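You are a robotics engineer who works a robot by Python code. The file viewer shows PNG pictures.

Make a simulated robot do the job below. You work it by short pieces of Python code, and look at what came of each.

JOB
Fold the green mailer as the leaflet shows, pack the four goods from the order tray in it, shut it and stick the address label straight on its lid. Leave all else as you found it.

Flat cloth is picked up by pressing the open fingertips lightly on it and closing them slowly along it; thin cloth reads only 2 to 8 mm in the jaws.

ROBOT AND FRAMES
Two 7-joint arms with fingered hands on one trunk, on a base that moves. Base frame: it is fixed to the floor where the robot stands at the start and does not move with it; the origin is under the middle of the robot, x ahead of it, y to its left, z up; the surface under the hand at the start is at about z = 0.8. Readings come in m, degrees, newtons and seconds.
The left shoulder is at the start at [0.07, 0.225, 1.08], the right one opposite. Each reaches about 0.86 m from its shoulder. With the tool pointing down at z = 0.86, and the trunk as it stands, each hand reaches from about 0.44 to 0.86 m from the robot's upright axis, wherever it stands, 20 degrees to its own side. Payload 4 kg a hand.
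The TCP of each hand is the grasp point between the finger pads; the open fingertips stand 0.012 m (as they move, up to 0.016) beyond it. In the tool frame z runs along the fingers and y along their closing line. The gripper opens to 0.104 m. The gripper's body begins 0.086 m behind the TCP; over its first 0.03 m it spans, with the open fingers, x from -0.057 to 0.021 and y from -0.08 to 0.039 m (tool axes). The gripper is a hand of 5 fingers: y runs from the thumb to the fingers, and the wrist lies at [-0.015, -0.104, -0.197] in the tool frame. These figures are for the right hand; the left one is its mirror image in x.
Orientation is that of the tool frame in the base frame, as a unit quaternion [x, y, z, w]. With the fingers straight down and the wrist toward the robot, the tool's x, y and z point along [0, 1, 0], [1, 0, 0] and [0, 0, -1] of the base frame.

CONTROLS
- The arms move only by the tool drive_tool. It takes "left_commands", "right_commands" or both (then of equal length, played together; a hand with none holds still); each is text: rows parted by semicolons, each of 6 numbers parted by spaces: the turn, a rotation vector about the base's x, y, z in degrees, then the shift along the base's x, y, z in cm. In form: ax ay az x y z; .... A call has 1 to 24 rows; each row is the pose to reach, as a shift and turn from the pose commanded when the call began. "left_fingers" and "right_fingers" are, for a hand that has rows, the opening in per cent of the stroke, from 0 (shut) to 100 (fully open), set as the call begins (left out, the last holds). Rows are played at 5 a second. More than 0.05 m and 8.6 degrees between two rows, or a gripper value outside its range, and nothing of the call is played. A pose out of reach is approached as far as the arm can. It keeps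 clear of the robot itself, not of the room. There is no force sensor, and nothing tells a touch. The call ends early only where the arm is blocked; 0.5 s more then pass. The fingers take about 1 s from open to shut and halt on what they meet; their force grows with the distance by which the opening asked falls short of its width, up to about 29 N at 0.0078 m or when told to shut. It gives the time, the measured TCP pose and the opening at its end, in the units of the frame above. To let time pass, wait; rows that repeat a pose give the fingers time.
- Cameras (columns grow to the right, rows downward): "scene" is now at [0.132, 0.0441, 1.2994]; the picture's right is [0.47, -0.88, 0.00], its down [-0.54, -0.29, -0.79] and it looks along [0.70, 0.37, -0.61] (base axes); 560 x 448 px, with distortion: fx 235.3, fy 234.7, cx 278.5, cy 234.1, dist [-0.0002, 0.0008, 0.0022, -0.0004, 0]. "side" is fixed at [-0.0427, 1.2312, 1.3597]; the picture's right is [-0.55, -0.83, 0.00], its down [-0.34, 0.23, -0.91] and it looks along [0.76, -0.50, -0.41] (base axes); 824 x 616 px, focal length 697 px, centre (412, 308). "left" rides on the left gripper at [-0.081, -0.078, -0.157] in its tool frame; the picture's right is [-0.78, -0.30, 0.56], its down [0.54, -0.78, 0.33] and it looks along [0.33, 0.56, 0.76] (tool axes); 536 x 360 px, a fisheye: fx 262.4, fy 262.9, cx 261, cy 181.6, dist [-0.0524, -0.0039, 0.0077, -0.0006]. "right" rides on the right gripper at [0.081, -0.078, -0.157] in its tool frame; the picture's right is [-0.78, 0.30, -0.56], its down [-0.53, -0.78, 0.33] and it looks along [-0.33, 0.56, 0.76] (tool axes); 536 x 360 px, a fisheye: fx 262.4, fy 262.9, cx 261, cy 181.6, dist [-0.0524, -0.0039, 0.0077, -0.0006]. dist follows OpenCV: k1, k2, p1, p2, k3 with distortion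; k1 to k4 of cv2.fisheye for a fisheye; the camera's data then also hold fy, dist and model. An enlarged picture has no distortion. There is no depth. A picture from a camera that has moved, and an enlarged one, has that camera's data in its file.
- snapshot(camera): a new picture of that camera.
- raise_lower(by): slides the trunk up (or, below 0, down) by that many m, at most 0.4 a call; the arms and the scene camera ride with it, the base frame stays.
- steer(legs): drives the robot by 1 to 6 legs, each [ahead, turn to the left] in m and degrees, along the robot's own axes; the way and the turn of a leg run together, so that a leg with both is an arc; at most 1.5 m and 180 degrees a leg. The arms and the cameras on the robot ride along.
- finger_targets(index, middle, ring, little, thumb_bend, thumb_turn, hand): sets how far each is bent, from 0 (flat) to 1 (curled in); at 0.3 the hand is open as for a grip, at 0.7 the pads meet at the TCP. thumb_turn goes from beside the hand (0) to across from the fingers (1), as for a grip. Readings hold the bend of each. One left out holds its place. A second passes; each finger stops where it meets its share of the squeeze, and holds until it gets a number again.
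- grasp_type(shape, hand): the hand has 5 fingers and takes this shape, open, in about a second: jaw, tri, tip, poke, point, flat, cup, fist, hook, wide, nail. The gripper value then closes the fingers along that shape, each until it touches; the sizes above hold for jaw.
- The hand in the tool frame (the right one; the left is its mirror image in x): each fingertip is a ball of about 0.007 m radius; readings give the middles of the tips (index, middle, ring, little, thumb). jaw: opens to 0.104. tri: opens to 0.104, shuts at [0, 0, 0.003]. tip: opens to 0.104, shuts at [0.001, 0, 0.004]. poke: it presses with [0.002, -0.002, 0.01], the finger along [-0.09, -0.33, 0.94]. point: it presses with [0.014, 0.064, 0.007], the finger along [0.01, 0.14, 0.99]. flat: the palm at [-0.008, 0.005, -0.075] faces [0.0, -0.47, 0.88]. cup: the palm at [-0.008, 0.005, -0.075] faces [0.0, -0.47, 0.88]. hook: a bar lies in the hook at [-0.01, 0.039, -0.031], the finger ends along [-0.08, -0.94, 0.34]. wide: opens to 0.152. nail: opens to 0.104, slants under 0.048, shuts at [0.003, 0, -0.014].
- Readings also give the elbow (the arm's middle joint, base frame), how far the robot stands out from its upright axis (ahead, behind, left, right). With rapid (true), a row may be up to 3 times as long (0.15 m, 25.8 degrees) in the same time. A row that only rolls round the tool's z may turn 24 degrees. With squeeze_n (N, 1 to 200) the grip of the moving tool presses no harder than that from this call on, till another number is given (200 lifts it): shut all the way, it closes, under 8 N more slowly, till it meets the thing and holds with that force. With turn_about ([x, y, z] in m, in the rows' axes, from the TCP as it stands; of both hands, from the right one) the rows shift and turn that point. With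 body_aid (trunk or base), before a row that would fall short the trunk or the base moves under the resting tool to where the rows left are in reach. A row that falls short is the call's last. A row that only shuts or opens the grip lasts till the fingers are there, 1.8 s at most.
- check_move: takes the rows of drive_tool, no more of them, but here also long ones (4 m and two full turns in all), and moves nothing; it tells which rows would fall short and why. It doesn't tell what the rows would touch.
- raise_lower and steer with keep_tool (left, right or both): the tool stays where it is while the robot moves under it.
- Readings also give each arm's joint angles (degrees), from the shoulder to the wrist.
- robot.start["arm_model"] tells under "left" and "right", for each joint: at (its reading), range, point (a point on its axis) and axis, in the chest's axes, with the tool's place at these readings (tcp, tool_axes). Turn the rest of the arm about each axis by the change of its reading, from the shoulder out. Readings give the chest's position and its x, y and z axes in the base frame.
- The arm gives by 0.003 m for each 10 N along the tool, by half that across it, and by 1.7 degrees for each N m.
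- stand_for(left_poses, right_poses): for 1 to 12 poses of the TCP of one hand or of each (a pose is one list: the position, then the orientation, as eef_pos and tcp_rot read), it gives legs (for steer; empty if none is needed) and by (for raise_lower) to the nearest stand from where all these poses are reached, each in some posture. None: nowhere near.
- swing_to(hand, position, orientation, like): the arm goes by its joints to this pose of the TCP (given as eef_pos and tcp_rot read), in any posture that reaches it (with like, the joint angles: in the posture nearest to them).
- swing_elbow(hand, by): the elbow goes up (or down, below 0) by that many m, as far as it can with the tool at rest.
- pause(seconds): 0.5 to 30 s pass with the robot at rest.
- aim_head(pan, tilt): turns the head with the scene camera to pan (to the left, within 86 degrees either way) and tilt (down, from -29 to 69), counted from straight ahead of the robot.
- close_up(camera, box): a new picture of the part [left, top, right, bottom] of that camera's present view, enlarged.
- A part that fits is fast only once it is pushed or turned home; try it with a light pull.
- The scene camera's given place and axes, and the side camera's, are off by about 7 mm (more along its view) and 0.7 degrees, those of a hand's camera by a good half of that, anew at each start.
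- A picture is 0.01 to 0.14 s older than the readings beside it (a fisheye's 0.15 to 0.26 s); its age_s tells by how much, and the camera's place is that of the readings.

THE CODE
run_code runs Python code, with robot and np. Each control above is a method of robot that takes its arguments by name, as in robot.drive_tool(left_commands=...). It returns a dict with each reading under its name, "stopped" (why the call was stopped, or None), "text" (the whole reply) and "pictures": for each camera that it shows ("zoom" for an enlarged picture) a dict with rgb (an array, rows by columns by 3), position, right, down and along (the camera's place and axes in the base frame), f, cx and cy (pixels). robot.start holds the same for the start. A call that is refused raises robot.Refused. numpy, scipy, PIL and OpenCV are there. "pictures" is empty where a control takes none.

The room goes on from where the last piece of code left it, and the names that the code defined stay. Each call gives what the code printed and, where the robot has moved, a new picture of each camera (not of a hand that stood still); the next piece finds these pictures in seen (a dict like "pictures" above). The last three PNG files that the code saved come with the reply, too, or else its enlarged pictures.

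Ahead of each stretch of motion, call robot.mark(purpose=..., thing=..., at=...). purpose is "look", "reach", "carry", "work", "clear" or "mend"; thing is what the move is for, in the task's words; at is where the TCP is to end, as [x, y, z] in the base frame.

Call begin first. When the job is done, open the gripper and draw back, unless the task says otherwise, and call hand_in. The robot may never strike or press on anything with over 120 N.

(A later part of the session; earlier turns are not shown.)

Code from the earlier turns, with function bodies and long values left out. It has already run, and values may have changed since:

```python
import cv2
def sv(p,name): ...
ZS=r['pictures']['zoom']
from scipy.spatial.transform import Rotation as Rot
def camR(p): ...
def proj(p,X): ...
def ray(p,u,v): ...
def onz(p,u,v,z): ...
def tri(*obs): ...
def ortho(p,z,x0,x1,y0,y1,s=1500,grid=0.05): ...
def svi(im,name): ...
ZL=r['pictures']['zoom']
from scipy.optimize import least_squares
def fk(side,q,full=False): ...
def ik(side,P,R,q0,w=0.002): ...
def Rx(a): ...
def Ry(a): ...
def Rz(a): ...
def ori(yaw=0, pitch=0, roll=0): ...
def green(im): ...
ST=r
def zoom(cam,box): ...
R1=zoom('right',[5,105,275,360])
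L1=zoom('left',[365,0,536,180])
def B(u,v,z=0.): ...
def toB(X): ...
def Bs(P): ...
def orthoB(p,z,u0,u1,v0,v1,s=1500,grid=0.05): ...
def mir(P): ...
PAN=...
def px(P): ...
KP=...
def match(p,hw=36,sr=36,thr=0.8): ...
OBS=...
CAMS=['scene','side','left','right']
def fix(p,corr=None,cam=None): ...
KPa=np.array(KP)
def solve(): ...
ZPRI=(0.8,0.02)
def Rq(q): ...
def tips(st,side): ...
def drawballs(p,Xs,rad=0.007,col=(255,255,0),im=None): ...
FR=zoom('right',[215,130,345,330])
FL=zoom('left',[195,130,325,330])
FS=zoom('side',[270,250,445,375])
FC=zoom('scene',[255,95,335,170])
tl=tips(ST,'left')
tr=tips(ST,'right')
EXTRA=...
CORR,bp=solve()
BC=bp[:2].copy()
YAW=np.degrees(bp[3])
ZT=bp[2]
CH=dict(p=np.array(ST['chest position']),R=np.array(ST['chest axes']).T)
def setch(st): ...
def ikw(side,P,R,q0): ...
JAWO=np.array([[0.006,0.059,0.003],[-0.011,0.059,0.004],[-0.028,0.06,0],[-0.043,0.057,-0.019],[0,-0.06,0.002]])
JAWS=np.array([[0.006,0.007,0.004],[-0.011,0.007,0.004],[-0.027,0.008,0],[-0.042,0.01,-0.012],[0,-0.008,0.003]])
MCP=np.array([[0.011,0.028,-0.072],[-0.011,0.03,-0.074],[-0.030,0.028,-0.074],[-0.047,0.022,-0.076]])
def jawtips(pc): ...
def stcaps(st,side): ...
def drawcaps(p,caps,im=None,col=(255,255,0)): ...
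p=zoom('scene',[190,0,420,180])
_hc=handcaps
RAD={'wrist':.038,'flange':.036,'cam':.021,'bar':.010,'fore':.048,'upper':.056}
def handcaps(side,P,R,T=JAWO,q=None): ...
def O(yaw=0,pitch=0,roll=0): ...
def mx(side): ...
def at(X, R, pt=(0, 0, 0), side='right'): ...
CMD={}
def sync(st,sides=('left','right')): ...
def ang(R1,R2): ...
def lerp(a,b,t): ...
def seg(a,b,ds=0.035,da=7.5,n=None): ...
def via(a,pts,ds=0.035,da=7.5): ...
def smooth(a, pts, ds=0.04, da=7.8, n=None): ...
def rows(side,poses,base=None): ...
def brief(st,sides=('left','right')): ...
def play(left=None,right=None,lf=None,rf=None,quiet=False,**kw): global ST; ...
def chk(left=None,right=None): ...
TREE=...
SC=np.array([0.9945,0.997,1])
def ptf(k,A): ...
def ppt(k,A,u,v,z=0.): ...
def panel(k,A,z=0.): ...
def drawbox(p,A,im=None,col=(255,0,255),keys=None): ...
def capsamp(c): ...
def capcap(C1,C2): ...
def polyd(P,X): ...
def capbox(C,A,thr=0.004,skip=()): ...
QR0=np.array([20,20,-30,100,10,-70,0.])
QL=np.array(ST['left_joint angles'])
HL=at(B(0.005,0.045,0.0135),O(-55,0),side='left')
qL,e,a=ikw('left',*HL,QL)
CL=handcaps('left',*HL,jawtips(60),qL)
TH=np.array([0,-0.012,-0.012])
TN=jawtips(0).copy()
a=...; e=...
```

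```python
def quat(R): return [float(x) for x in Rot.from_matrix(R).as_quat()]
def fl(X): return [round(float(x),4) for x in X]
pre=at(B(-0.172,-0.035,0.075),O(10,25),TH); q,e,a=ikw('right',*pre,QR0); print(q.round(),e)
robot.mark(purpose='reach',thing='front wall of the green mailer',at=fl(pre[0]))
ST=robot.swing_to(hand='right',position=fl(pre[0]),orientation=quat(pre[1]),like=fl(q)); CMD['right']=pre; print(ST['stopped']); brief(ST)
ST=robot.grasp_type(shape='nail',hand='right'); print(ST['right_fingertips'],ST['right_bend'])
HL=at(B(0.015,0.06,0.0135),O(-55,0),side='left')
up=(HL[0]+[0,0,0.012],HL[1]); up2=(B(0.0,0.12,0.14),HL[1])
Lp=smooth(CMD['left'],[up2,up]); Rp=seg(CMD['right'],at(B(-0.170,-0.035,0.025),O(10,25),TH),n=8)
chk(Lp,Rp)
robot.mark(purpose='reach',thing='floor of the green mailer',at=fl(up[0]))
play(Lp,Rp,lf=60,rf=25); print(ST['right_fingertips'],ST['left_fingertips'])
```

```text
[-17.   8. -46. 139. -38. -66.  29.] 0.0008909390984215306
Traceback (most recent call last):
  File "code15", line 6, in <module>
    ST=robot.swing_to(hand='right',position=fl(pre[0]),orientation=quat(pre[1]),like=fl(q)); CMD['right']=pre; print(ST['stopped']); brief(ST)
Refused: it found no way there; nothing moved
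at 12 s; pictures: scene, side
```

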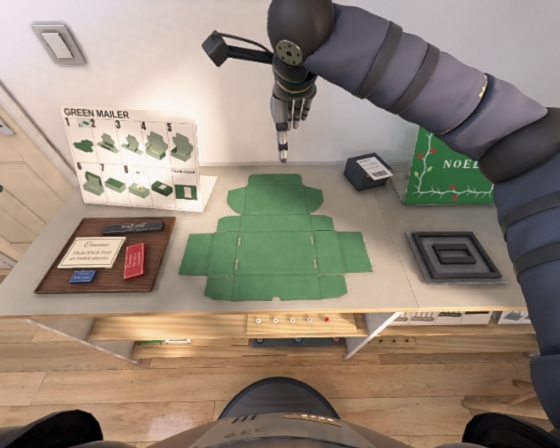

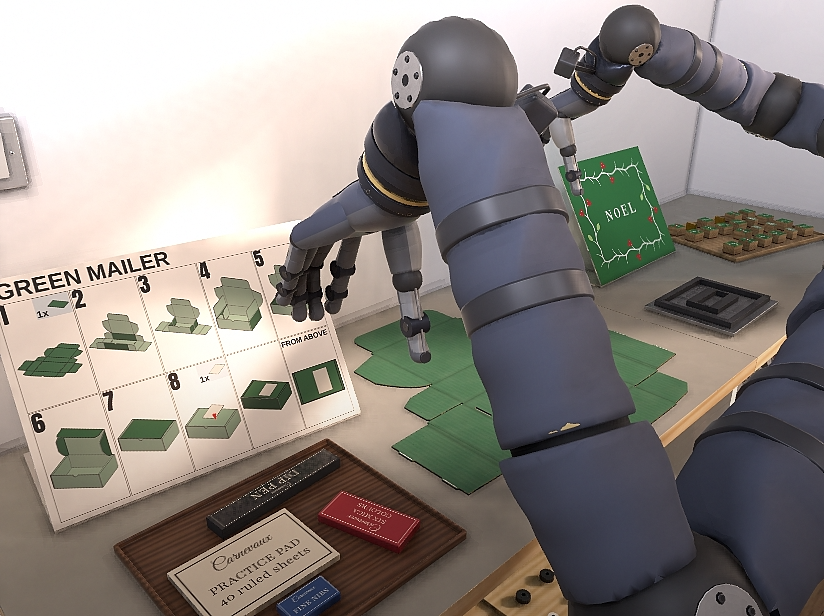

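```python
def fkw(side,q):
    P,R=fk(side,q); u,_,vt=np.linalg.svd(R); return CH['R']@P+CH['p'],CH['R']@(u@vt)
def swinginfo(side,q0,q1):
    P=np.array([fkw(side,q0+(q1-q0)*t)[0] for t in np.linspace(0,1,21)]); a,b=P[0],P[-1]
    t=np.clip((P-a)@(b-a)/((b-a)@(b-a)),0,1); dev=np.linalg.norm(P-(a+t[:,None]*(b-a)),axis=1).max()
    Pb=toB(P); return round(dev,3),round(min(a[2],b[2])-P[:,2].min(),3),Pb.min(0).round(2),Pb.max(0).round(2)
q0=np.array(ST['right_joint angles'])
for X,o in [((-0.172,-0.035,0.075),(10,25)),((-0.17,-0.06,0.10),(20,25)),((-0.17,-0.10,0.10),(30,30)),((-0.15,-0.06,0.12),(40,30)),((-0.12,-0.10,0.15),(45,30))]:
    pr=at(B(*X),O(*o),TH)
    for g in ([20,20,-30,100,10,-70,0.],[0,50,-60,120,-60,-40,40.],[20,70,-90,130,-100,-10,30.]):
        q,e,a=ikw('right',*pr,g); print(X,o,q.round(),round(e,2),swinginfo('right',q0,q))
print(robot.check_move(right_commands=rows('right',seg(CMD['right'],pre)))['text'])
```

```text
(-0.172, -0.035, 0.075) (10, 25) [-17.   8. -46. 139. -38. -66.  29.] 0.0 (np.float64(0.284), np.float64(0.0), array([-0.16, -0.03,  0.07]), array([0.06, 0.2 , 0.38]))
(-0.172, -0.035, 0.075) (10, 25) [ -5.  17. -55. 139. -37. -76.  42.] 0.0 (np.float64(0.266), np.float64(0.0), array([-0.16, -0.03,  0.07]), array([0.06, 0.19, 0.37]))
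(-0.172, -0.035, 0.075) (10, 25) [ -0.  20. -60. 139. -37. -79.  47.] 0.0 (np.float64(0.26), np.float64(0.0), array([-0.16, -0.03,  0.07]), array([0.06, 0.19, 0.37]))
(-0.17, -0.06, 0.1) (20, 25) [-16.  10. -38. 141. -21. -62.  17.] 2.6 (np.float64(0.286), np.float64(0.0), array([-0.16, -0.04,  0.08]), array([0.06, 0.19, 0.41]))
(-0.17, -0.06, 0.1) (20, 25) [  9.  31. -60. 141. -24. -74.  49.] 2.6 (np.float64(0.242), np.float64(0.0), array([-0.14, -0.04,  0.08]), array([0.06, 0.17, 0.37]))
(-0.17, -0.06, 0.1) (20, 25) [ 21.  35. -72. 141. -23. -79.  60.] 2.6 (np.float64(0.235), np.float64(0.0), array([-0.14, -0.04,  0.08]), array([0.06, 0.17, 0.35]))
(-0.17, -0.1, 0.1) (30, 30) [-21.  29. -21. 141.  13. -39.   7.] 2.66 (np.float64(0.236), np.float64(0.0), array([-0.14, -0.09,  0.07]), array([0.06, 0.14, 0.39]))
(-0.17, -0.1, 0.1) (30, 30) [  8.  56. -56. 141. -21. -41.  63.] 2.66 (np.float64(0.162), np.float64(0.0), array([-0.14, -0.09,  0.07]), array([0.06, 0.1 , 0.32]))
(-0.17, -0.1, 0.1) (30, 30) [ 32.  61. -83. 141. -31. -48.  82.] 2.66 (np.float64(0.15), np.float64(0.0), array([-0.14, -0.09,  0.07]), array([0.06, 0.09, 0.32]))
(-0.15, -0.06, 0.12) (40, 30) [ -3.  30. -30. 141.  21. -52.   7.] 1.4 (np.float64(0.248), np.float64(0.0), array([-0.13, -0.05,  0.11]), array([0.06, 0.14, 0.43]))
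(-0.15, -0.06, 0.12) (40, 30) [ 28.  52. -64. 141.   1. -45.  51.] 1.4 (np.float64(0.186), np.float64(0.0), array([-0.13, -0.05,  0.11]), array([0.06, 0.12, 0.34]))
(-0.15, -0.06, 0.12) (40, 30) [ 46.  55. -84. 141.  -8. -46.  68.] 1.4 (np.float64(0.172), np.float64(0.0), array([-0.13, -0.05,  0.11]), array([0.06, 0.11, 0.32]))
(-0.12, -0.1, 0.15) (45, 30) [  2.  35. -18. 141.  42. -56.  -0.] 0.28 (np.float64(0.25), np.float64(0.0), array([-0.13, -0.09,  0.14]), array([0.06, 0.13, 0.49]))
(-0.12, -0.1, 0.15) (45, 30) [ 37.  63. -62. 141.  20. -35.  45.] 0.28 (np.float64(0.173), np.float64(0.0), array([-0.11, -0.09,  0.14]), array([0.06, 0.09, 0.36]))
(-0.12, -0.1, 0.15) (45, 30) [ 60.  66. -87. 141.   8. -33.  64.] 0.28 (np.float64(0.154), np.float64(0.0), array([-0.11, -0.09,  0.14]), array([0.06, 0.08, 0.32]))
every row is in reach
right fingertips at the last pose, as now bent (base frame): [[0.515, 0.495, 0.893], [0.523, 0.48, 0.892], [0.527, 0.463, 0.896], [0.523, 0.446, 0.912], [0.417, 0.453, 0.844]]
at 12 s; pictures: scene, side
```

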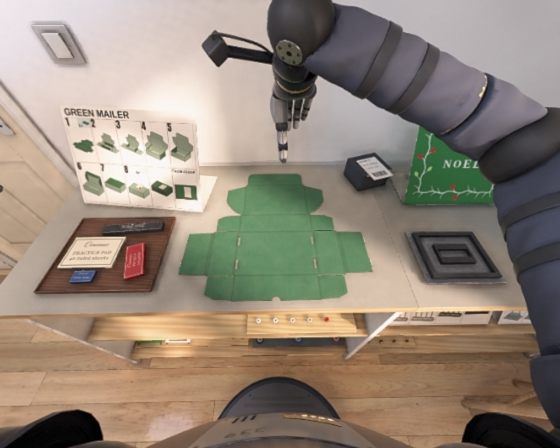

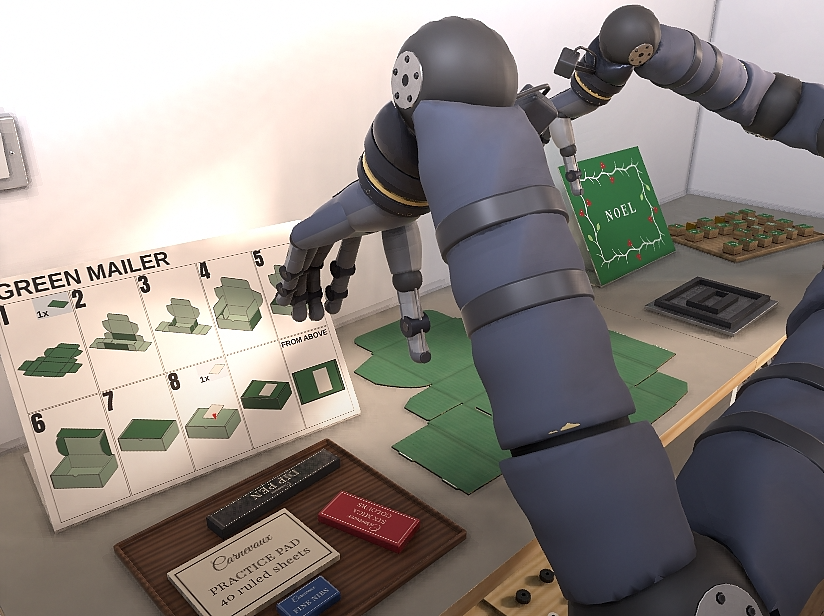

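```python
pre=at(B(-0.13,-0.08,0.075),O(28,25),TH); q,e,a=ikw('right',*pre,[25,60,-80,130,-30,-45,70]); print(q.round(),e,swinginfo('right',q0,q))
robot.mark(purpose='reach',thing='front wall of the green mailer',at=fl(pre[0]))
ST=robot.swing_to(hand='right',position=fl(pre[0]),orientation=quat(pre[1]),like=fl(q)); CMD['right']=pre; print(ST['stopped']); brief(ST)
ST=robot.grasp_type(shape='nail',hand='right'); print(ST['right_fingertips'],ST['right_bend'])
HL=at(B(0.015,0.06,0.0135),O(-55,0),side='left')
up=(HL[0]+[0,0,0.012],HL[1]); up2=(B(0.0,0.14,0.15),HL[1])
Lp=smooth(CMD['left'],[up2,up]); Rp=seg(CMD['right'],at(B(-0.166,-0.035,0.022),O(15,25),TH),n=10)
chk(Lp,Rp)
robot.mark(purpose='reach',thing='floor of the green mailer',at=fl(up[0]))
play(Lp,Rp,lf=60,rf=25); print(ST['right_fingertips'],ST['left_fingertips'])
```

```text
[ 34.  50. -77. 139. -10. -61.  67.] 0.0003824133919439071 (np.float64(0.194), np.float64(0.0), array([-0.12, -0.07,  0.07]), array([0.06, 0.13, 0.32]))
None
left B [-0.1335  0.4714  0.3201] err mm [ 0.1 -0.1  0. ] ang 0.0 w 0.1036 q [  -4   70   52  118   80 -105   12] bend [0.3, 0.3, 0.3, 0.3, 0.3, 0.97]
right B [-0.1164 -0.0734  0.0685] err mm [-0.5 -0.9 -0.7] ang 0.3 w 0.1038 q [ 30  50 -72 139 -10 -60  64] bend [0.3, 0.3, 0.3, 0.3, 0.3, 0.97]
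[[0.0006, 0.0578, 0.0032], [-0.0086, -0.0024, -0.0443], [-0.0246, -0.0061, -0.0514], [-0.0371, -0.0088, -0.0568], [-0.0003, -0.0594, 0.0024]] [0.31, 0.92, 0.93, 0.93, 0.3, 0.97]
every row is in reach
left fingertips at the last pose, as now bent (base frame): [[0.656, 0.547, 0.823], [0.668, 0.559, 0.823], [0.681, 0.57, 0.827], [0.689, 0.583, 0.846], [0.577, 0.634, 0.825]]
right fingertips at the last pose, as now bent (base frame): [[0.521, 0.497, 0.839], [0.457, 0.456, 0.857], [0.458, 0.439, 0.862], [0.459, 0.426, 0.866], [0.425, 0.451, 0.791]]
left B [0.0156 0.0597 0.0245] err mm [ 0.6 -0.3 -1. ] ang 0.3 w 0.0618 q [ 38  30 -46 100  52 -68  -8] bend [0.46, 0.46, 0.46, 0.45, 0.47, 1.0]
right B [-0.15   -0.0311  0.0157] err mm [ 0.6 -0.2 -0.5] ang 0.3 w 0.0267 q [ 19  34 -79 132 -32 -77  70] bend [0.71, 0.93, 0.95, 0.96, 0.5, 1.0]
[[0.002, 0.0201, -0.0142], [-0.0085, -0.0042, -0.0467], [-0.0248, -0.0067, -0.055], [-0.0371, -0.0075, -0.0621], [0.0026, -0.0216, -0.0153]] [[-0.0056, 0.0378, 0.0039], [0.0112, 0.0384, 0.0041], [0.0273, 0.0387, -0.0009], [0.0422, 0.0411, -0.011], [0.0001, -0.0387, 0.0023]]
at 21 s; pictures: scene, right, left, side
```

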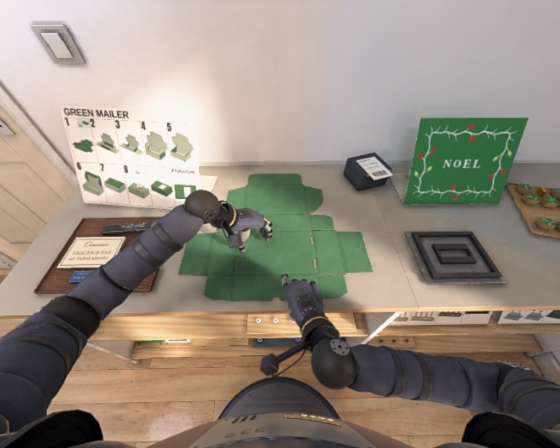

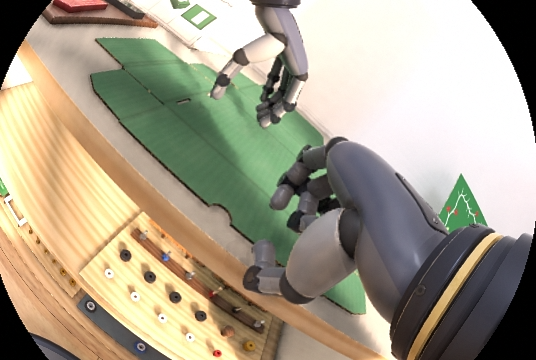

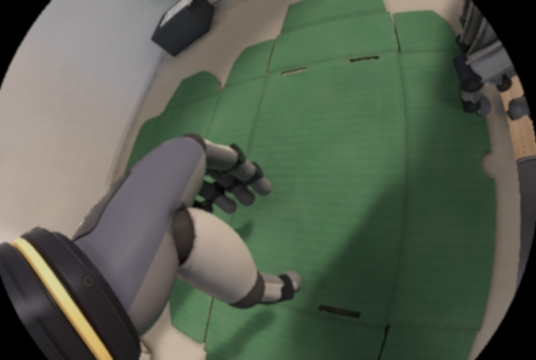

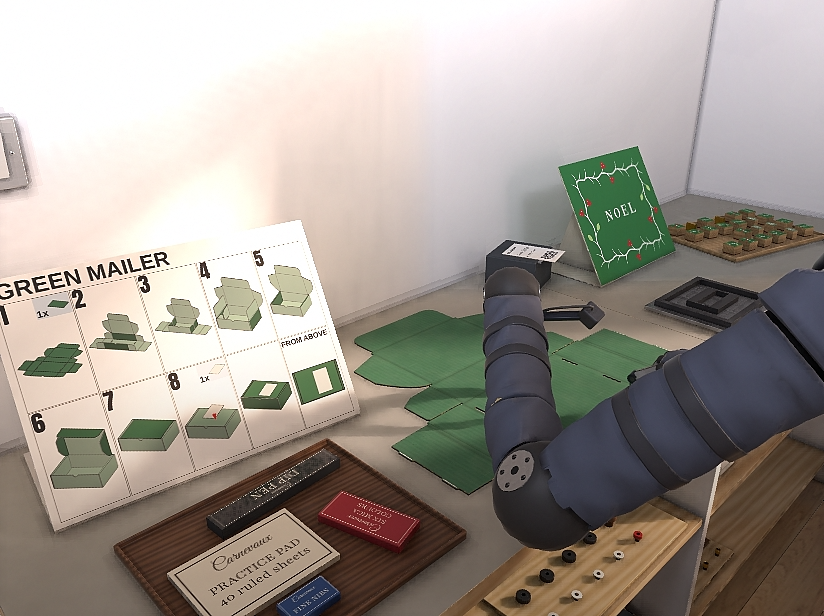

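```python
p=zoom('right',[215,165,335,305]); pf=fix(p); im=drawballs(pf,tips(ST,'right')); im=drawbox(pf,{},im,keys=['front']); 
p2=zoom('left',[440,20,536,150]); pf2=fix(p2); im2=drawballs(pf2,tips(ST,'right')); im2=drawbox(pf2,{},im2,keys=['front'])
svi(np.hstack([im,im2]),'a.png'); svi(np.hstack([p['rgb'],p2['rgb']]),'b.png')
print(toB(tips(ST,'right'))); print(toB(tips(ST,'left')))
```

```text
[[-0.1388 -0.0261  0.0371]
 [-0.1706 -0.0456  0.0561]
 [-0.1719 -0.0629  0.0625]
 [-0.1723 -0.0758  0.0685]
 [-0.1758 -0.0354  0.0203]]
[[ 0.0325  0.0255  0.0205]
 [ 0.0467  0.0345  0.0204]
 [ 0.06    0.0435  0.0254]
 [ 0.0736  0.0499  0.0355]
 [-0.0064  0.0916  0.0222]]
at 21 s; pictures: a.png, b.png
```

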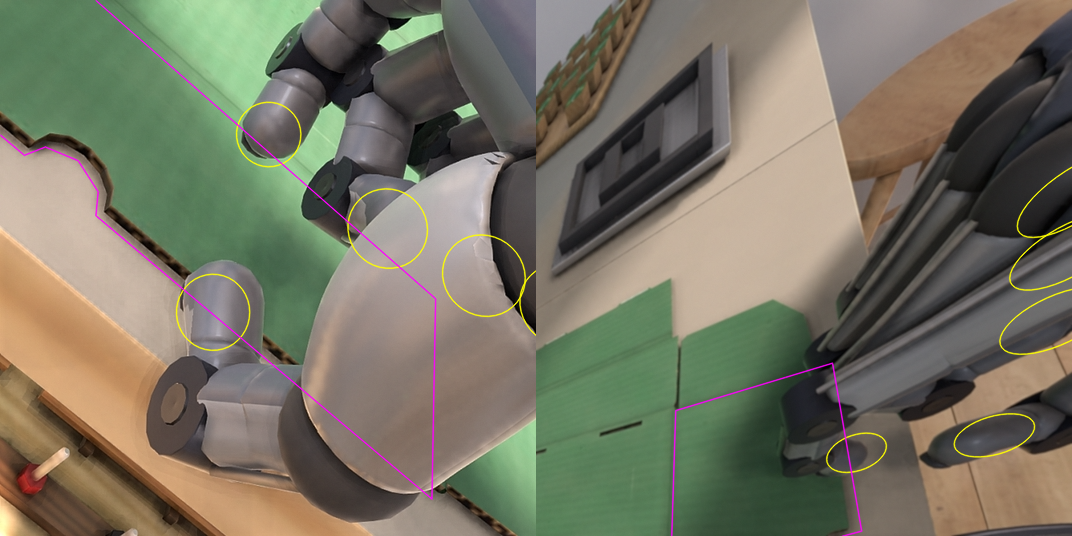

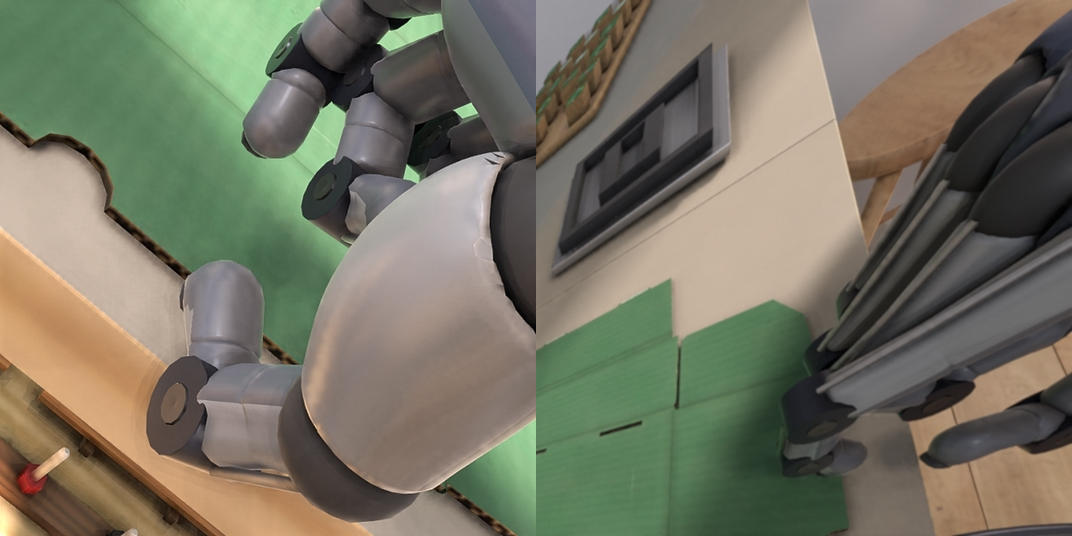

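```python
def ontool(p,u,v,side,x,st=None):
    st=st or ST; P=np.array(st[side+'_eef_pos']); R=Rq(st[side+'_tcp_rot'])
    o=R.T@(p['position']-P); d=R.T@ray(p,u,v); return o+d*(x-o[0])/d[0]
print('ball',ontool(pf,224,298,'right',0.0026),'IP',ontool(pf,174,404,'right',0.0115),'nail',ontool(pf,184,290,'right',0.005))
print('idx ball',ontool(pf,274,130,'right',0.002),'DIP',ontool(pf,285,48,'right',0.009),'nail',ontool(pf,247,152,'right',0.002))
print('L view: nail tip',ontool(pf2,922-536,460,'right',0.0026),'ball',ontool(pf2,958-536,443,'right',0.0026))
L2a=zoom('left',[230,0,500,200]); L2b=zoom('left',[280,150,520,360]); R2a=zoom('right',[80,20,260,240]); C2=zoom('scene',[170,165,385,310])
for n,p_ in dict(L2a=L2a,L2b=L2b,R2a=R2a,C2=C2).items():
    o=match(fix(p_),sr=20,thr=0.85); print(n,[(i,tuple(int(a) for a in d)) for i,_,_,d in o])
svi(orthoB(fix(L2a),0,-0.2,0.2,-0.3,0.2,s=2000),'a.png'); svi(orthoB(fix(R2a),0,-0.2,0.2,-0.1,0.3,s=2000),'b.png');  svi(orthoB(fix(C2),0,-0.2,0.2,-0.3,0.3,s=2000),'c.png')
```

```text
ball [ 0.0026 -0.0192 -0.0179] IP [ 0.0115 -0.0434 -0.0279] nail [ 0.005  -0.017  -0.0059]
idx ball [ 0.002   0.0205 -0.0161] DIP [ 0.009   0.0359 -0.0222] nail [ 0.002   0.0173 -0.0076]
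L view: nail tip [ 0.0026 -0.0103 -0.0059] ball [ 0.0026 -0.0137 -0.0135]
L2a [(0, (2, -12)), (15, (-4, 4)), (16, (-9, -6)), (17, (-6, -5)), (18, (-1, 3)), (19, (-7, -8)), (20, (1, 2))]
L2b [(2, (8, -6)), (5, (11, -8))]
R2a [(0, (1, -13)), (2, (-2, -15)), (3, (-7, -11)), (4, (-8, -13)), (5, (-8, -13)), (6, (-5, -11)), (7, (-6, -11)), (8, (-5, -14)), (10, (-7, -10))]
C2 [(0, (0, -4)), (2, (0, -4)), (4, (2, -2)), (5, (0, 0)), (6, (-1, 4)), (7, (1, -2)), (9, (1, 4)), (10, (0, 4)), (11, (1, 4)), (13, (-1, 1)), (14, (0, 3)), (15, (-2, 3)), (16, (-2, -3)), (17, (-1, -2)), (18, (-2, 3)), (19, (-1, -3)), (20, (-2, 2)), (21, (-3, 3)), (22, (-2, 3)), (23, (-3, 5)), (24, (1, 1))]
at 21 s; pictures: a.png, b.png, c.png
```

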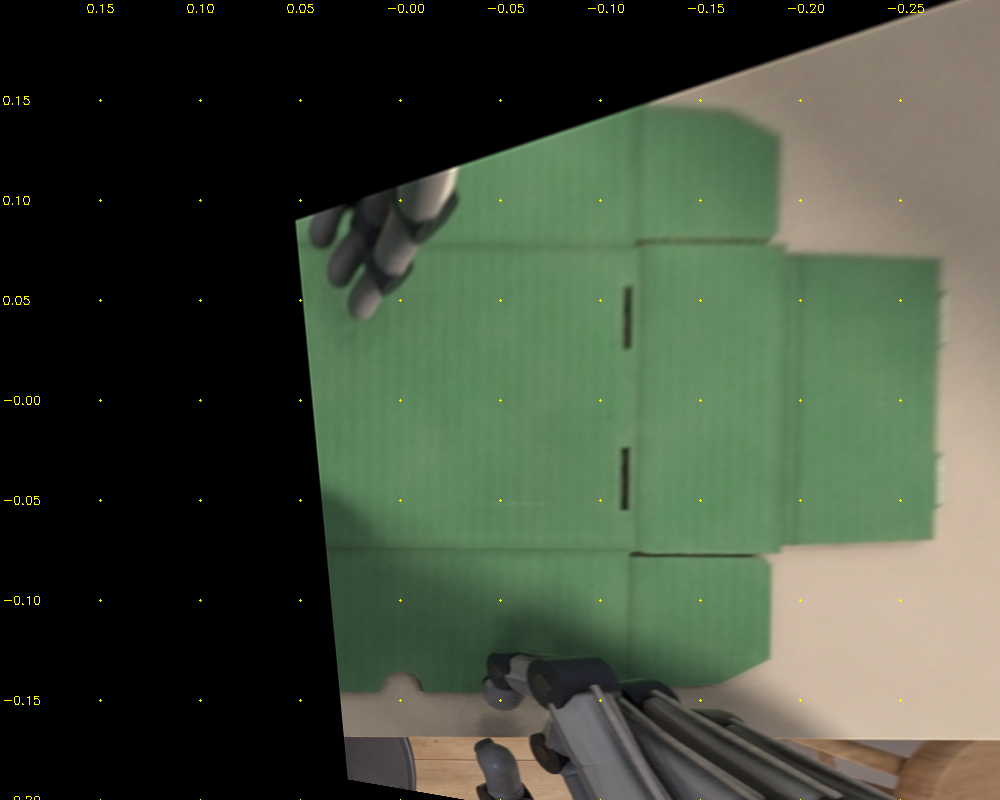

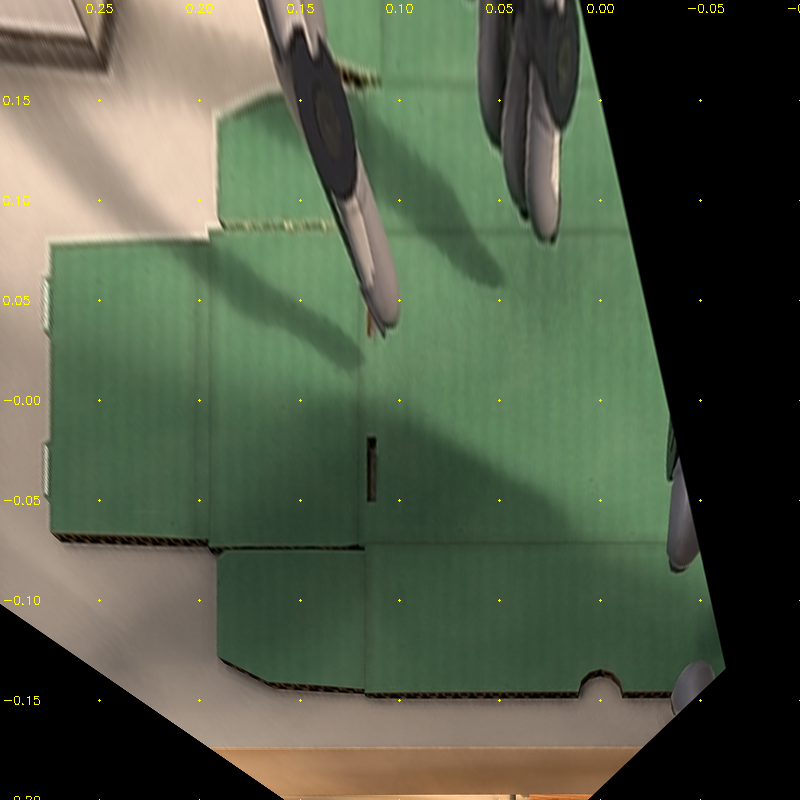

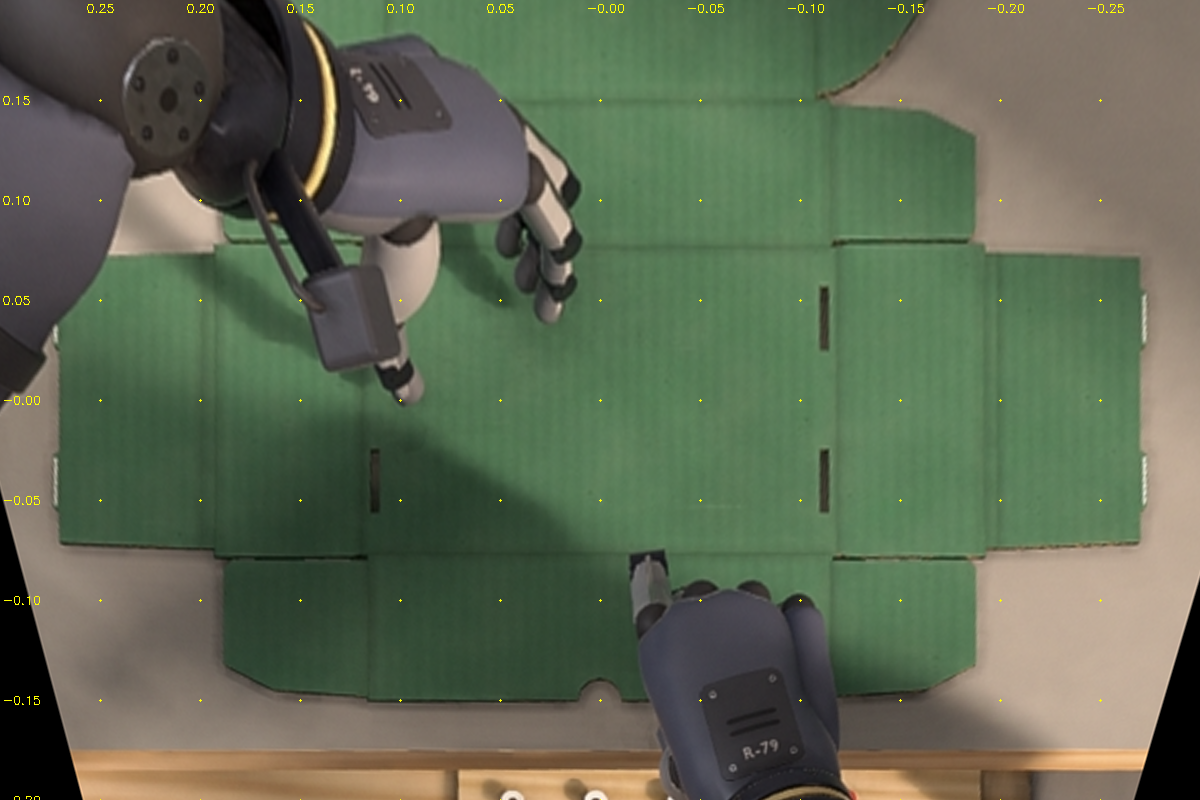

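```python
for n,p_ in dict(L2a=L2a,L2b=L2b,R2a=R2a).items():
    pf_=fix(p_); OBS+=[(p_,i,uv) for i,uv,_,_ in match(pf_,sr=24,thr=0.85)]
CORR,bp=solve()
BC=bp[:2].copy(); YAW=np.degrees(bp[3]); ZT=bp[2]; SC=np.array([bp[4],bp[5],1])
for n,p_ in dict(L2a=L2a,L2b=L2b,R2a=R2a,C2=C2,R1=R1,L1=L1,ZL=ZL,ZS=ZS).items():
    o=match(fix(p_),sr=20,thr=0.85); print(n,[(i,tuple(int(a) for a in d)) for i,_,_,d in o])
```

```text
rms 1.2172110338144921 blank [0.6156 0.5297 0.8026] 10.125005309360649 [0.9922 0.996 ] sd [0.0004 0.0003 0.0005 0.0006]
scene [-2.7 -2.6 -5.6] [0.07 0.08 0.14]
side [ 3.2 -4.7 -2.6] [-0.23 -0.24 -0.33]
left [-5.4 -1.4  0.8] [0.13 0.39 0.07]
right [-1.3 -0.9 -6.1] [ 0.26 -0.12 -0.22]
L2a [(0, (1, -6)), (15, (-1, 5)), (16, (-7, -2)), (17, (-5, -1)), (18, (2, 4)), (19, (-6, -3)), (20, (4, 2))]
L2b [(2, (5, -1)), (5, (6, -2))]
R2a [(0, (1, -9)), (3, (-4, -7)), (4, (-4, -9)), (5, (-6, -9)), (6, (-3, -6)), (7, (-4, -8)), (8, (-3, -10)), (10, (-6, -7))]
C2 [(0, (0, -4)), (2, (0, -4)), (4, (3, -2)), (5, (0, 0)), (6, (0, 4)), (7, (1, -2)), (9, (2, 4)), (10, (0, 4)), (11, (1, 5)), (13, (-1, 1)), (14, (-1, 2)), (15, (-3, 3)), (16, (-3, -3)), (17, (-2, -2)), (18, (-2, 3)), (19, (-2, -3)), (20, (-2, 2)), (21, (-3, 4)), (22, (-2, 3)), (23, (-3, 5)), (24, (0, 2))]
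R1 [(0, (0, -3)), (3, (3, 4)), (4, (3, -2)), (5, (0, -4)), (6, (1, 3)), (7, (2, -1)), (8, (1, 3)), (9, (2, 4)), (10, (0, 4)), (11, (1, 4)), (12, (-1, 2)), (13, (-2, 0)), (16, (-4, -2)), (17, (-3, -1)), (19, (-2, -2)), (20, (-3, 3)), (21, (-4, 4)), (22, (-3, 3)), (23, (-4, 5)), (24, (-2, 2))]
L1 [(1, (1, 2)), (2, (2, 1)), (3, (4, 5)), (5, (2, -1)), (6, (2, 3)), (8, (3, 3)), (9, (3, 3)), (10, (1, 2)), (11, (3, 2)), (12, (2, 2)), (13, (-1, 1)), (18, (-2, 4)), (20, (-1, 3)), (21, (-3, 4)), (22, (-2, 4)), (23, (-2, 4)), (24, (-1, 2))]
ZL [(0, (-2, -1)), (2, (-4, 2)), (10, (-3, 0)), (11, (-3, -1)), (13, (-1, 0)), (14, (-1, 4)), (15, (-1, 3)), (16, (-1, -1)), (17, (0, 1)), (18, (-1, 3)), (19, (0, 1)), (20, (-1, 1)), (21, (-3, 1)), (22, (-2, 0)), (23, (-4, 0)), (24, (2, 1))]
ZS [(0, (0, -4)), (2, (1, -2)), (3, (4, 3)), (4, (4, -3)), (5, (1, 0)), (6, (0, 1)), (7, (3, -2)), (8, (2, 2)), (9, (3, 4)), (10, (-2, 3)), (11, (2, 4)), (15, (-3, 4)), (16, (-3, -3)), (17, (-1, 0)), (18, (-2, 3)), (19, (-1, -2)), (20, (-2, 2)), (21, (-3, 4)), (22, (-2, 4)), (23, (-2, 5)), (24, (1, 3))]
at 21 s; pictures: none, as the robot has not moved
```

```python
robot.mark(purpose='work',thing='floor of the green mailer (hold it down)',at=fl(CMD['left'][0]-[0,0,0.016]))
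z0=np.array(ST['left_eef_pos'])-CMD['left'][0]
play(seg(CMD['left'],(CMD['left'][0]-[0,0,0.016],CMD['left'][1]),n=4))
print(z0,np.array(ST['left_eef_pos'])-CMD['left'][0]); print(tips(ST,'left')); print(ST['left_fingertips'])
```

```text
left B [0.0142 0.0605 0.0119] err mm [-1.  -0.   3.5] ang 0.4 w 0.0614 q [ 37  30 -47  99  52 -66  -9] bend [0.46, 0.46, 0.46, 0.45, 0.47, 1.0]
[ 0.0006 -0.0002 -0.001 ] [-0.001  -0.0002  0.0035]
[[0.6417 0.5611 0.8107]
 [0.654  0.5725 0.8106]
 [0.6656 0.5837 0.8157]
 [0.6777 0.5925 0.8259]
 [0.5917 0.6193 0.812 ]]
[[-0.0056, 0.0378, 0.0039], [0.0112, 0.0384, 0.0041], [0.0273, 0.0387, -0.0009], [0.0422, 0.0411, -0.011], [0.0001, -0.0387, 0.0023]]
at 22 s; pictures: scene, left, side
```

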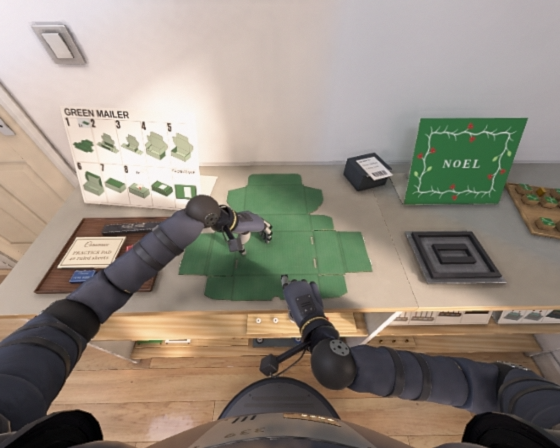

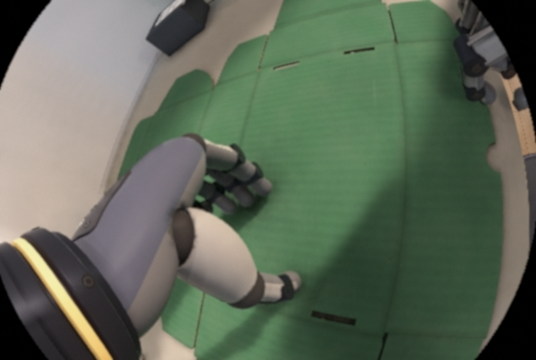

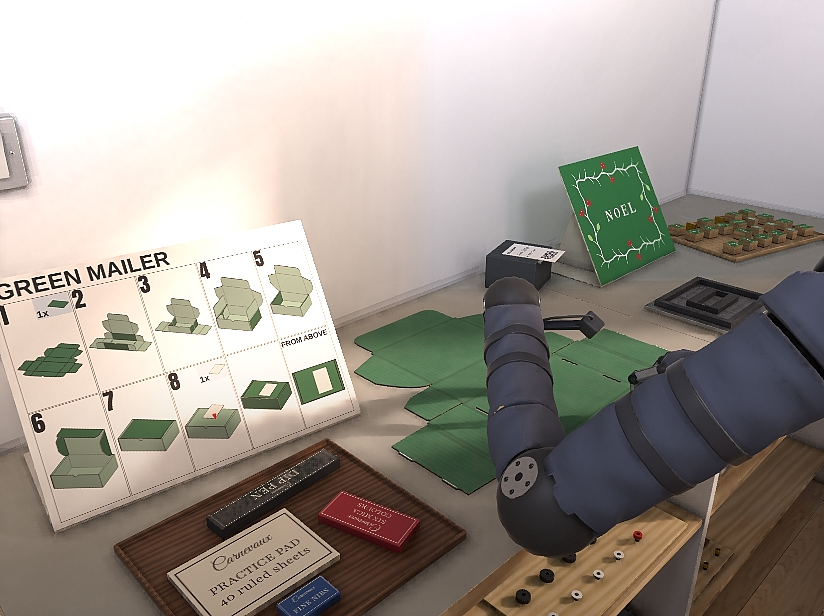

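```python
ZPRI=(0.803,0.0002); CORR,bp=solve()
BC=bp[:2].copy(); YAW=np.degrees(bp[3]); ZT=0.803; SC=np.array([bp[4],bp[5],1])
NT=np.array([0.0026,-0.012,-0.006])
def tp(side,pt,st=None):
    st=st or ST; return toB(np.array(st[side+'_eef_pos'])+Rq(st[side+'_tcp_rot'])@(np.array(pt)*mx(side)))
g=at(B(-0.157,-0.035,-0.0035),O(10,12),NT)
robot.mark(purpose='reach',thing='front wall of the green mailer',at=fl(g[0]))
play(right=via(CMD['right'],[at(B(-0.159,-0.035,0.004),O(10,12),NT)],da=5)+seg(at(B(-0.159,-0.035,0.004),O(10,12),NT),g,n=3))
print(tp('right',NT))
def zat(cam,X,half,asp=None):
    p=dict(robot.snapshot(camera=cam)['pictures'][cam]); p['cam']=cam; uv=proj(fix(p),X)[0]
    H,W=p['rgb'].shape[:2]; a=asp or (1 if cam in('left','right') else W/H); hw=half*a
    c=np.clip(uv,[hw,half],[W-hw,H-half]); return fix(zoom(cam,[c[0]-hw,c[1]-half,c[0]+hw,c[1]+half]))
a=zat('right',B(-0.15,-0.035,0),45); b=zat('left',B(-0.15,-0.035,0),40)
svi(np.hstack([a['rgb'],b['rgb']]),'a.png')
```

```text
rms 1.2203076634003487 blank [0.6154 0.5297 0.803 ] 10.123937400917315 [0.9922 0.996 ] sd [0.0004 0.0003 0.0002 0.0006]
scene [-2.7 -2.5 -5.8] [0.06 0.09 0.13]
side [ 3.2 -4.6 -2.6] [-0.24 -0.25 -0.33]
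left [-5.4 -1.4  0.5] [0.12 0.4  0.08]
right [-1.2 -0.9 -6.4] [ 0.26 -0.12 -0.22]
right B [-0.1457 -0.0355 -0.006 ] err mm [-2.  -0.2  0.9] ang 0.3 w 0.0268 q [ 21  29 -73 129 -16 -86  66] bend [0.71, 0.93, 0.95, 0.96, 0.5, 1.0]
[-0.159  -0.0352 -0.0026]
at 24 s; pictures: scene, right, left, side, a.png
```

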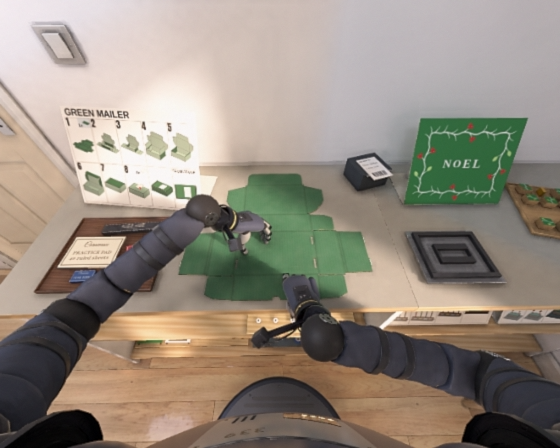

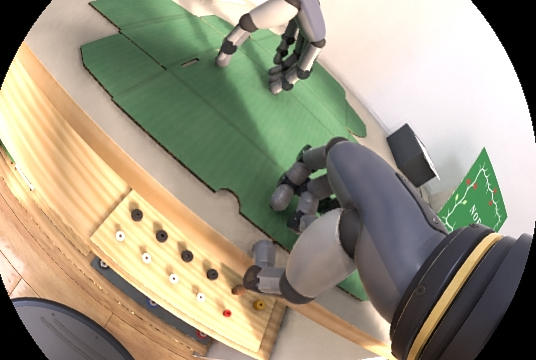

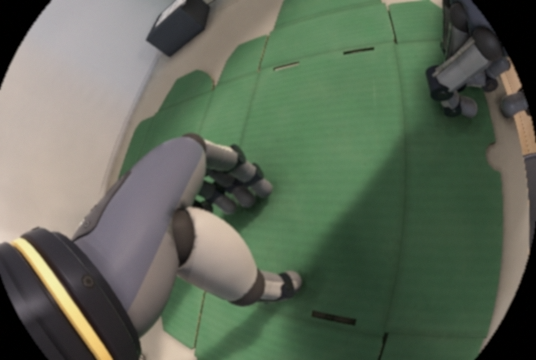

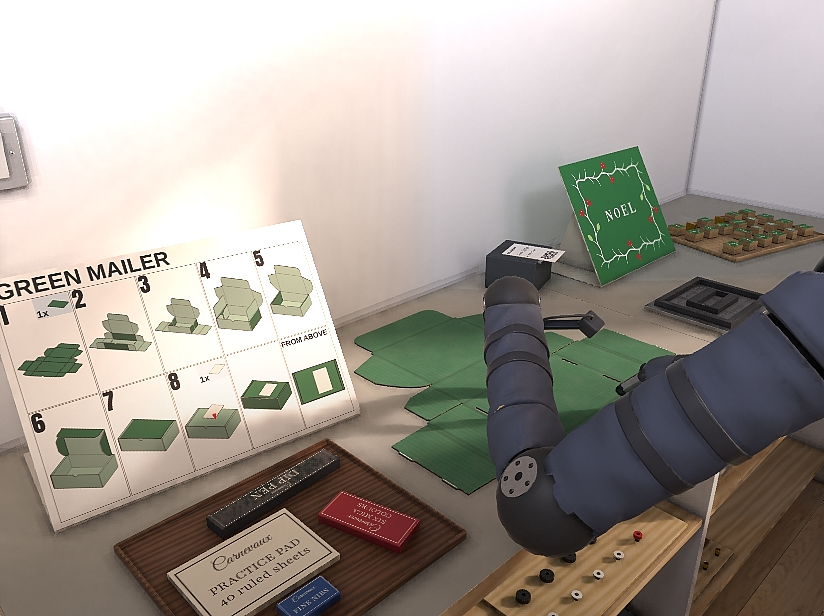

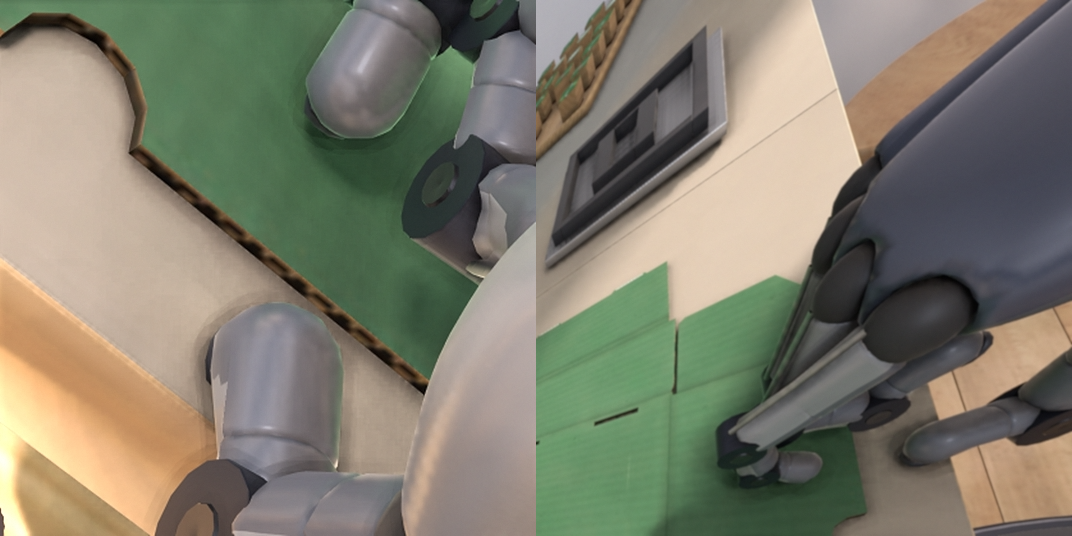

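```python
g=at(B(-0.1455,-0.035,-0.0031),O(10,12),NT)
robot.mark(purpose='work',thing='front wall of the green mailer',at=fl(g[0]))
play(right=seg(CMD['right'],g,n=4)); print(tp('right',NT)); brief(ST,['left'])
a=zat('right',B(-0.15,-0.035,0),45); b=zat('left',B(-0.15,-0.035,0),30)
svi(np.hstack([a['rgb'],b['rgb']]),'a.png')
```

```text
right B [-0.1345 -0.0349 -0.0052] err mm [-2.2  0.4  1.3] ang 0.2 w 0.0265 q [ 22  29 -72 128 -14 -85  65] bend [0.71, 0.93, 0.95, 0.96, 0.5, 1.0]
[-0.1477 -0.0347 -0.0018]
left B [0.0129 0.06   0.0106] err mm [-2.4 -0.5  2.6] ang 0.5 w 0.0564 q [ 37  30 -47  99  52 -66  -9] bend [0.48, 0.47, 0.46, 0.45, 0.5, 1.0]
at 25 s; pictures: scene, right, left, side, a.png
```

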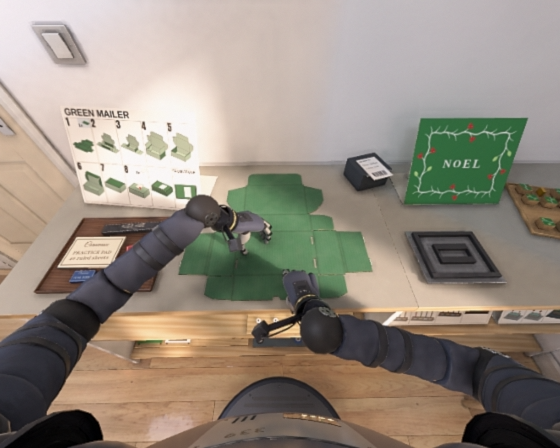

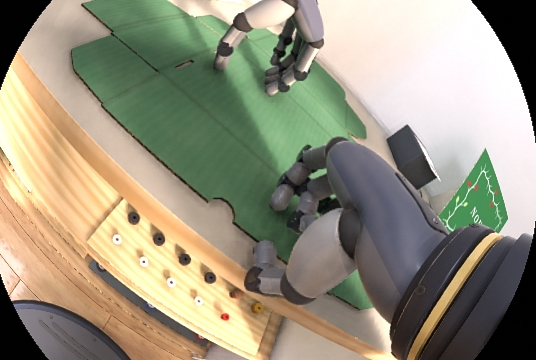

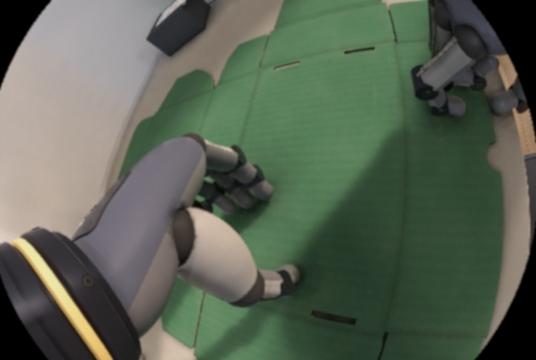

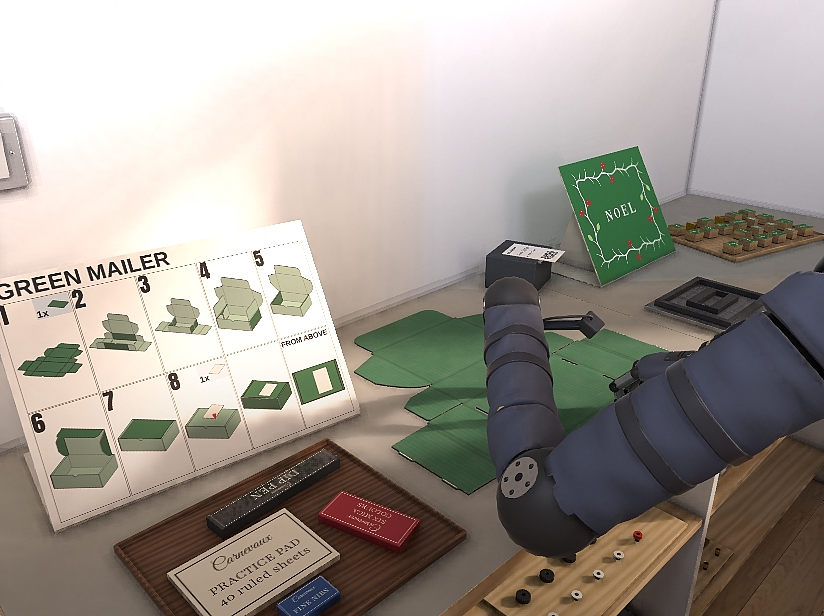

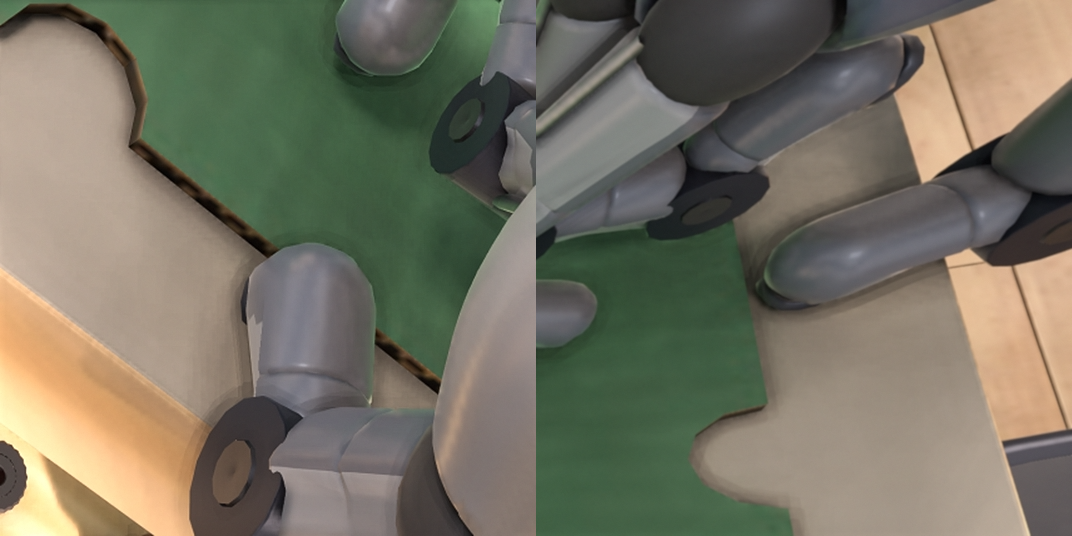

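```python
NT=np.array([0.0026,-0.016,-0.0056])
def ctp(side,pt): return toB(CMD[side][0]+CMD[side][1]@(np.array(pt)*mx(side)))
print(ctp('right',NT))
o=O(10,12)
P=[at(B(u,-0.0355,z),o,NT) for u,z in [(-0.147,-0.0038),(-0.1455,-0.0036),(-0.145,-0.002),(-0.145,0.001),(-0.1447,0.004),(-0.1443,0.008)]]
robot.mark(purpose='work',thing='front wall of the green mailer',at=fl(P[-1][0]))
play(right=P); print(tp('right',NT)); brief(ST,['left'])
a=zat('right',B(-0.15,-0.035,0.005),45); b=zat('left',B(-0.15,-0.035,0.005),30)
svi(np.hstack([a['rgb'],b['rgb']]),'a.png')
```

```text
[-0.1493 -0.0357 -0.0043]
right B [-0.1265 -0.0353  0.0068] err mm [ 0.8 -0.2  1. ] ang 0.3 w 0.0259 q [ 23  28 -71 129 -13 -86  64] bend [0.71, 0.93, 0.95, 0.96, 0.5, 1.0]
[-0.1435 -0.0357  0.0089]
left B [0.0156 0.0606 0.0111] err mm [0.2 0.1 3.1] ang 0.5 w 0.0589 q [ 37  30 -47  99  52 -66  -9] bend [0.47, 0.47, 0.46, 0.45, 0.49, 1.0]
at 27 s; pictures: scene, right, side, a.png
```

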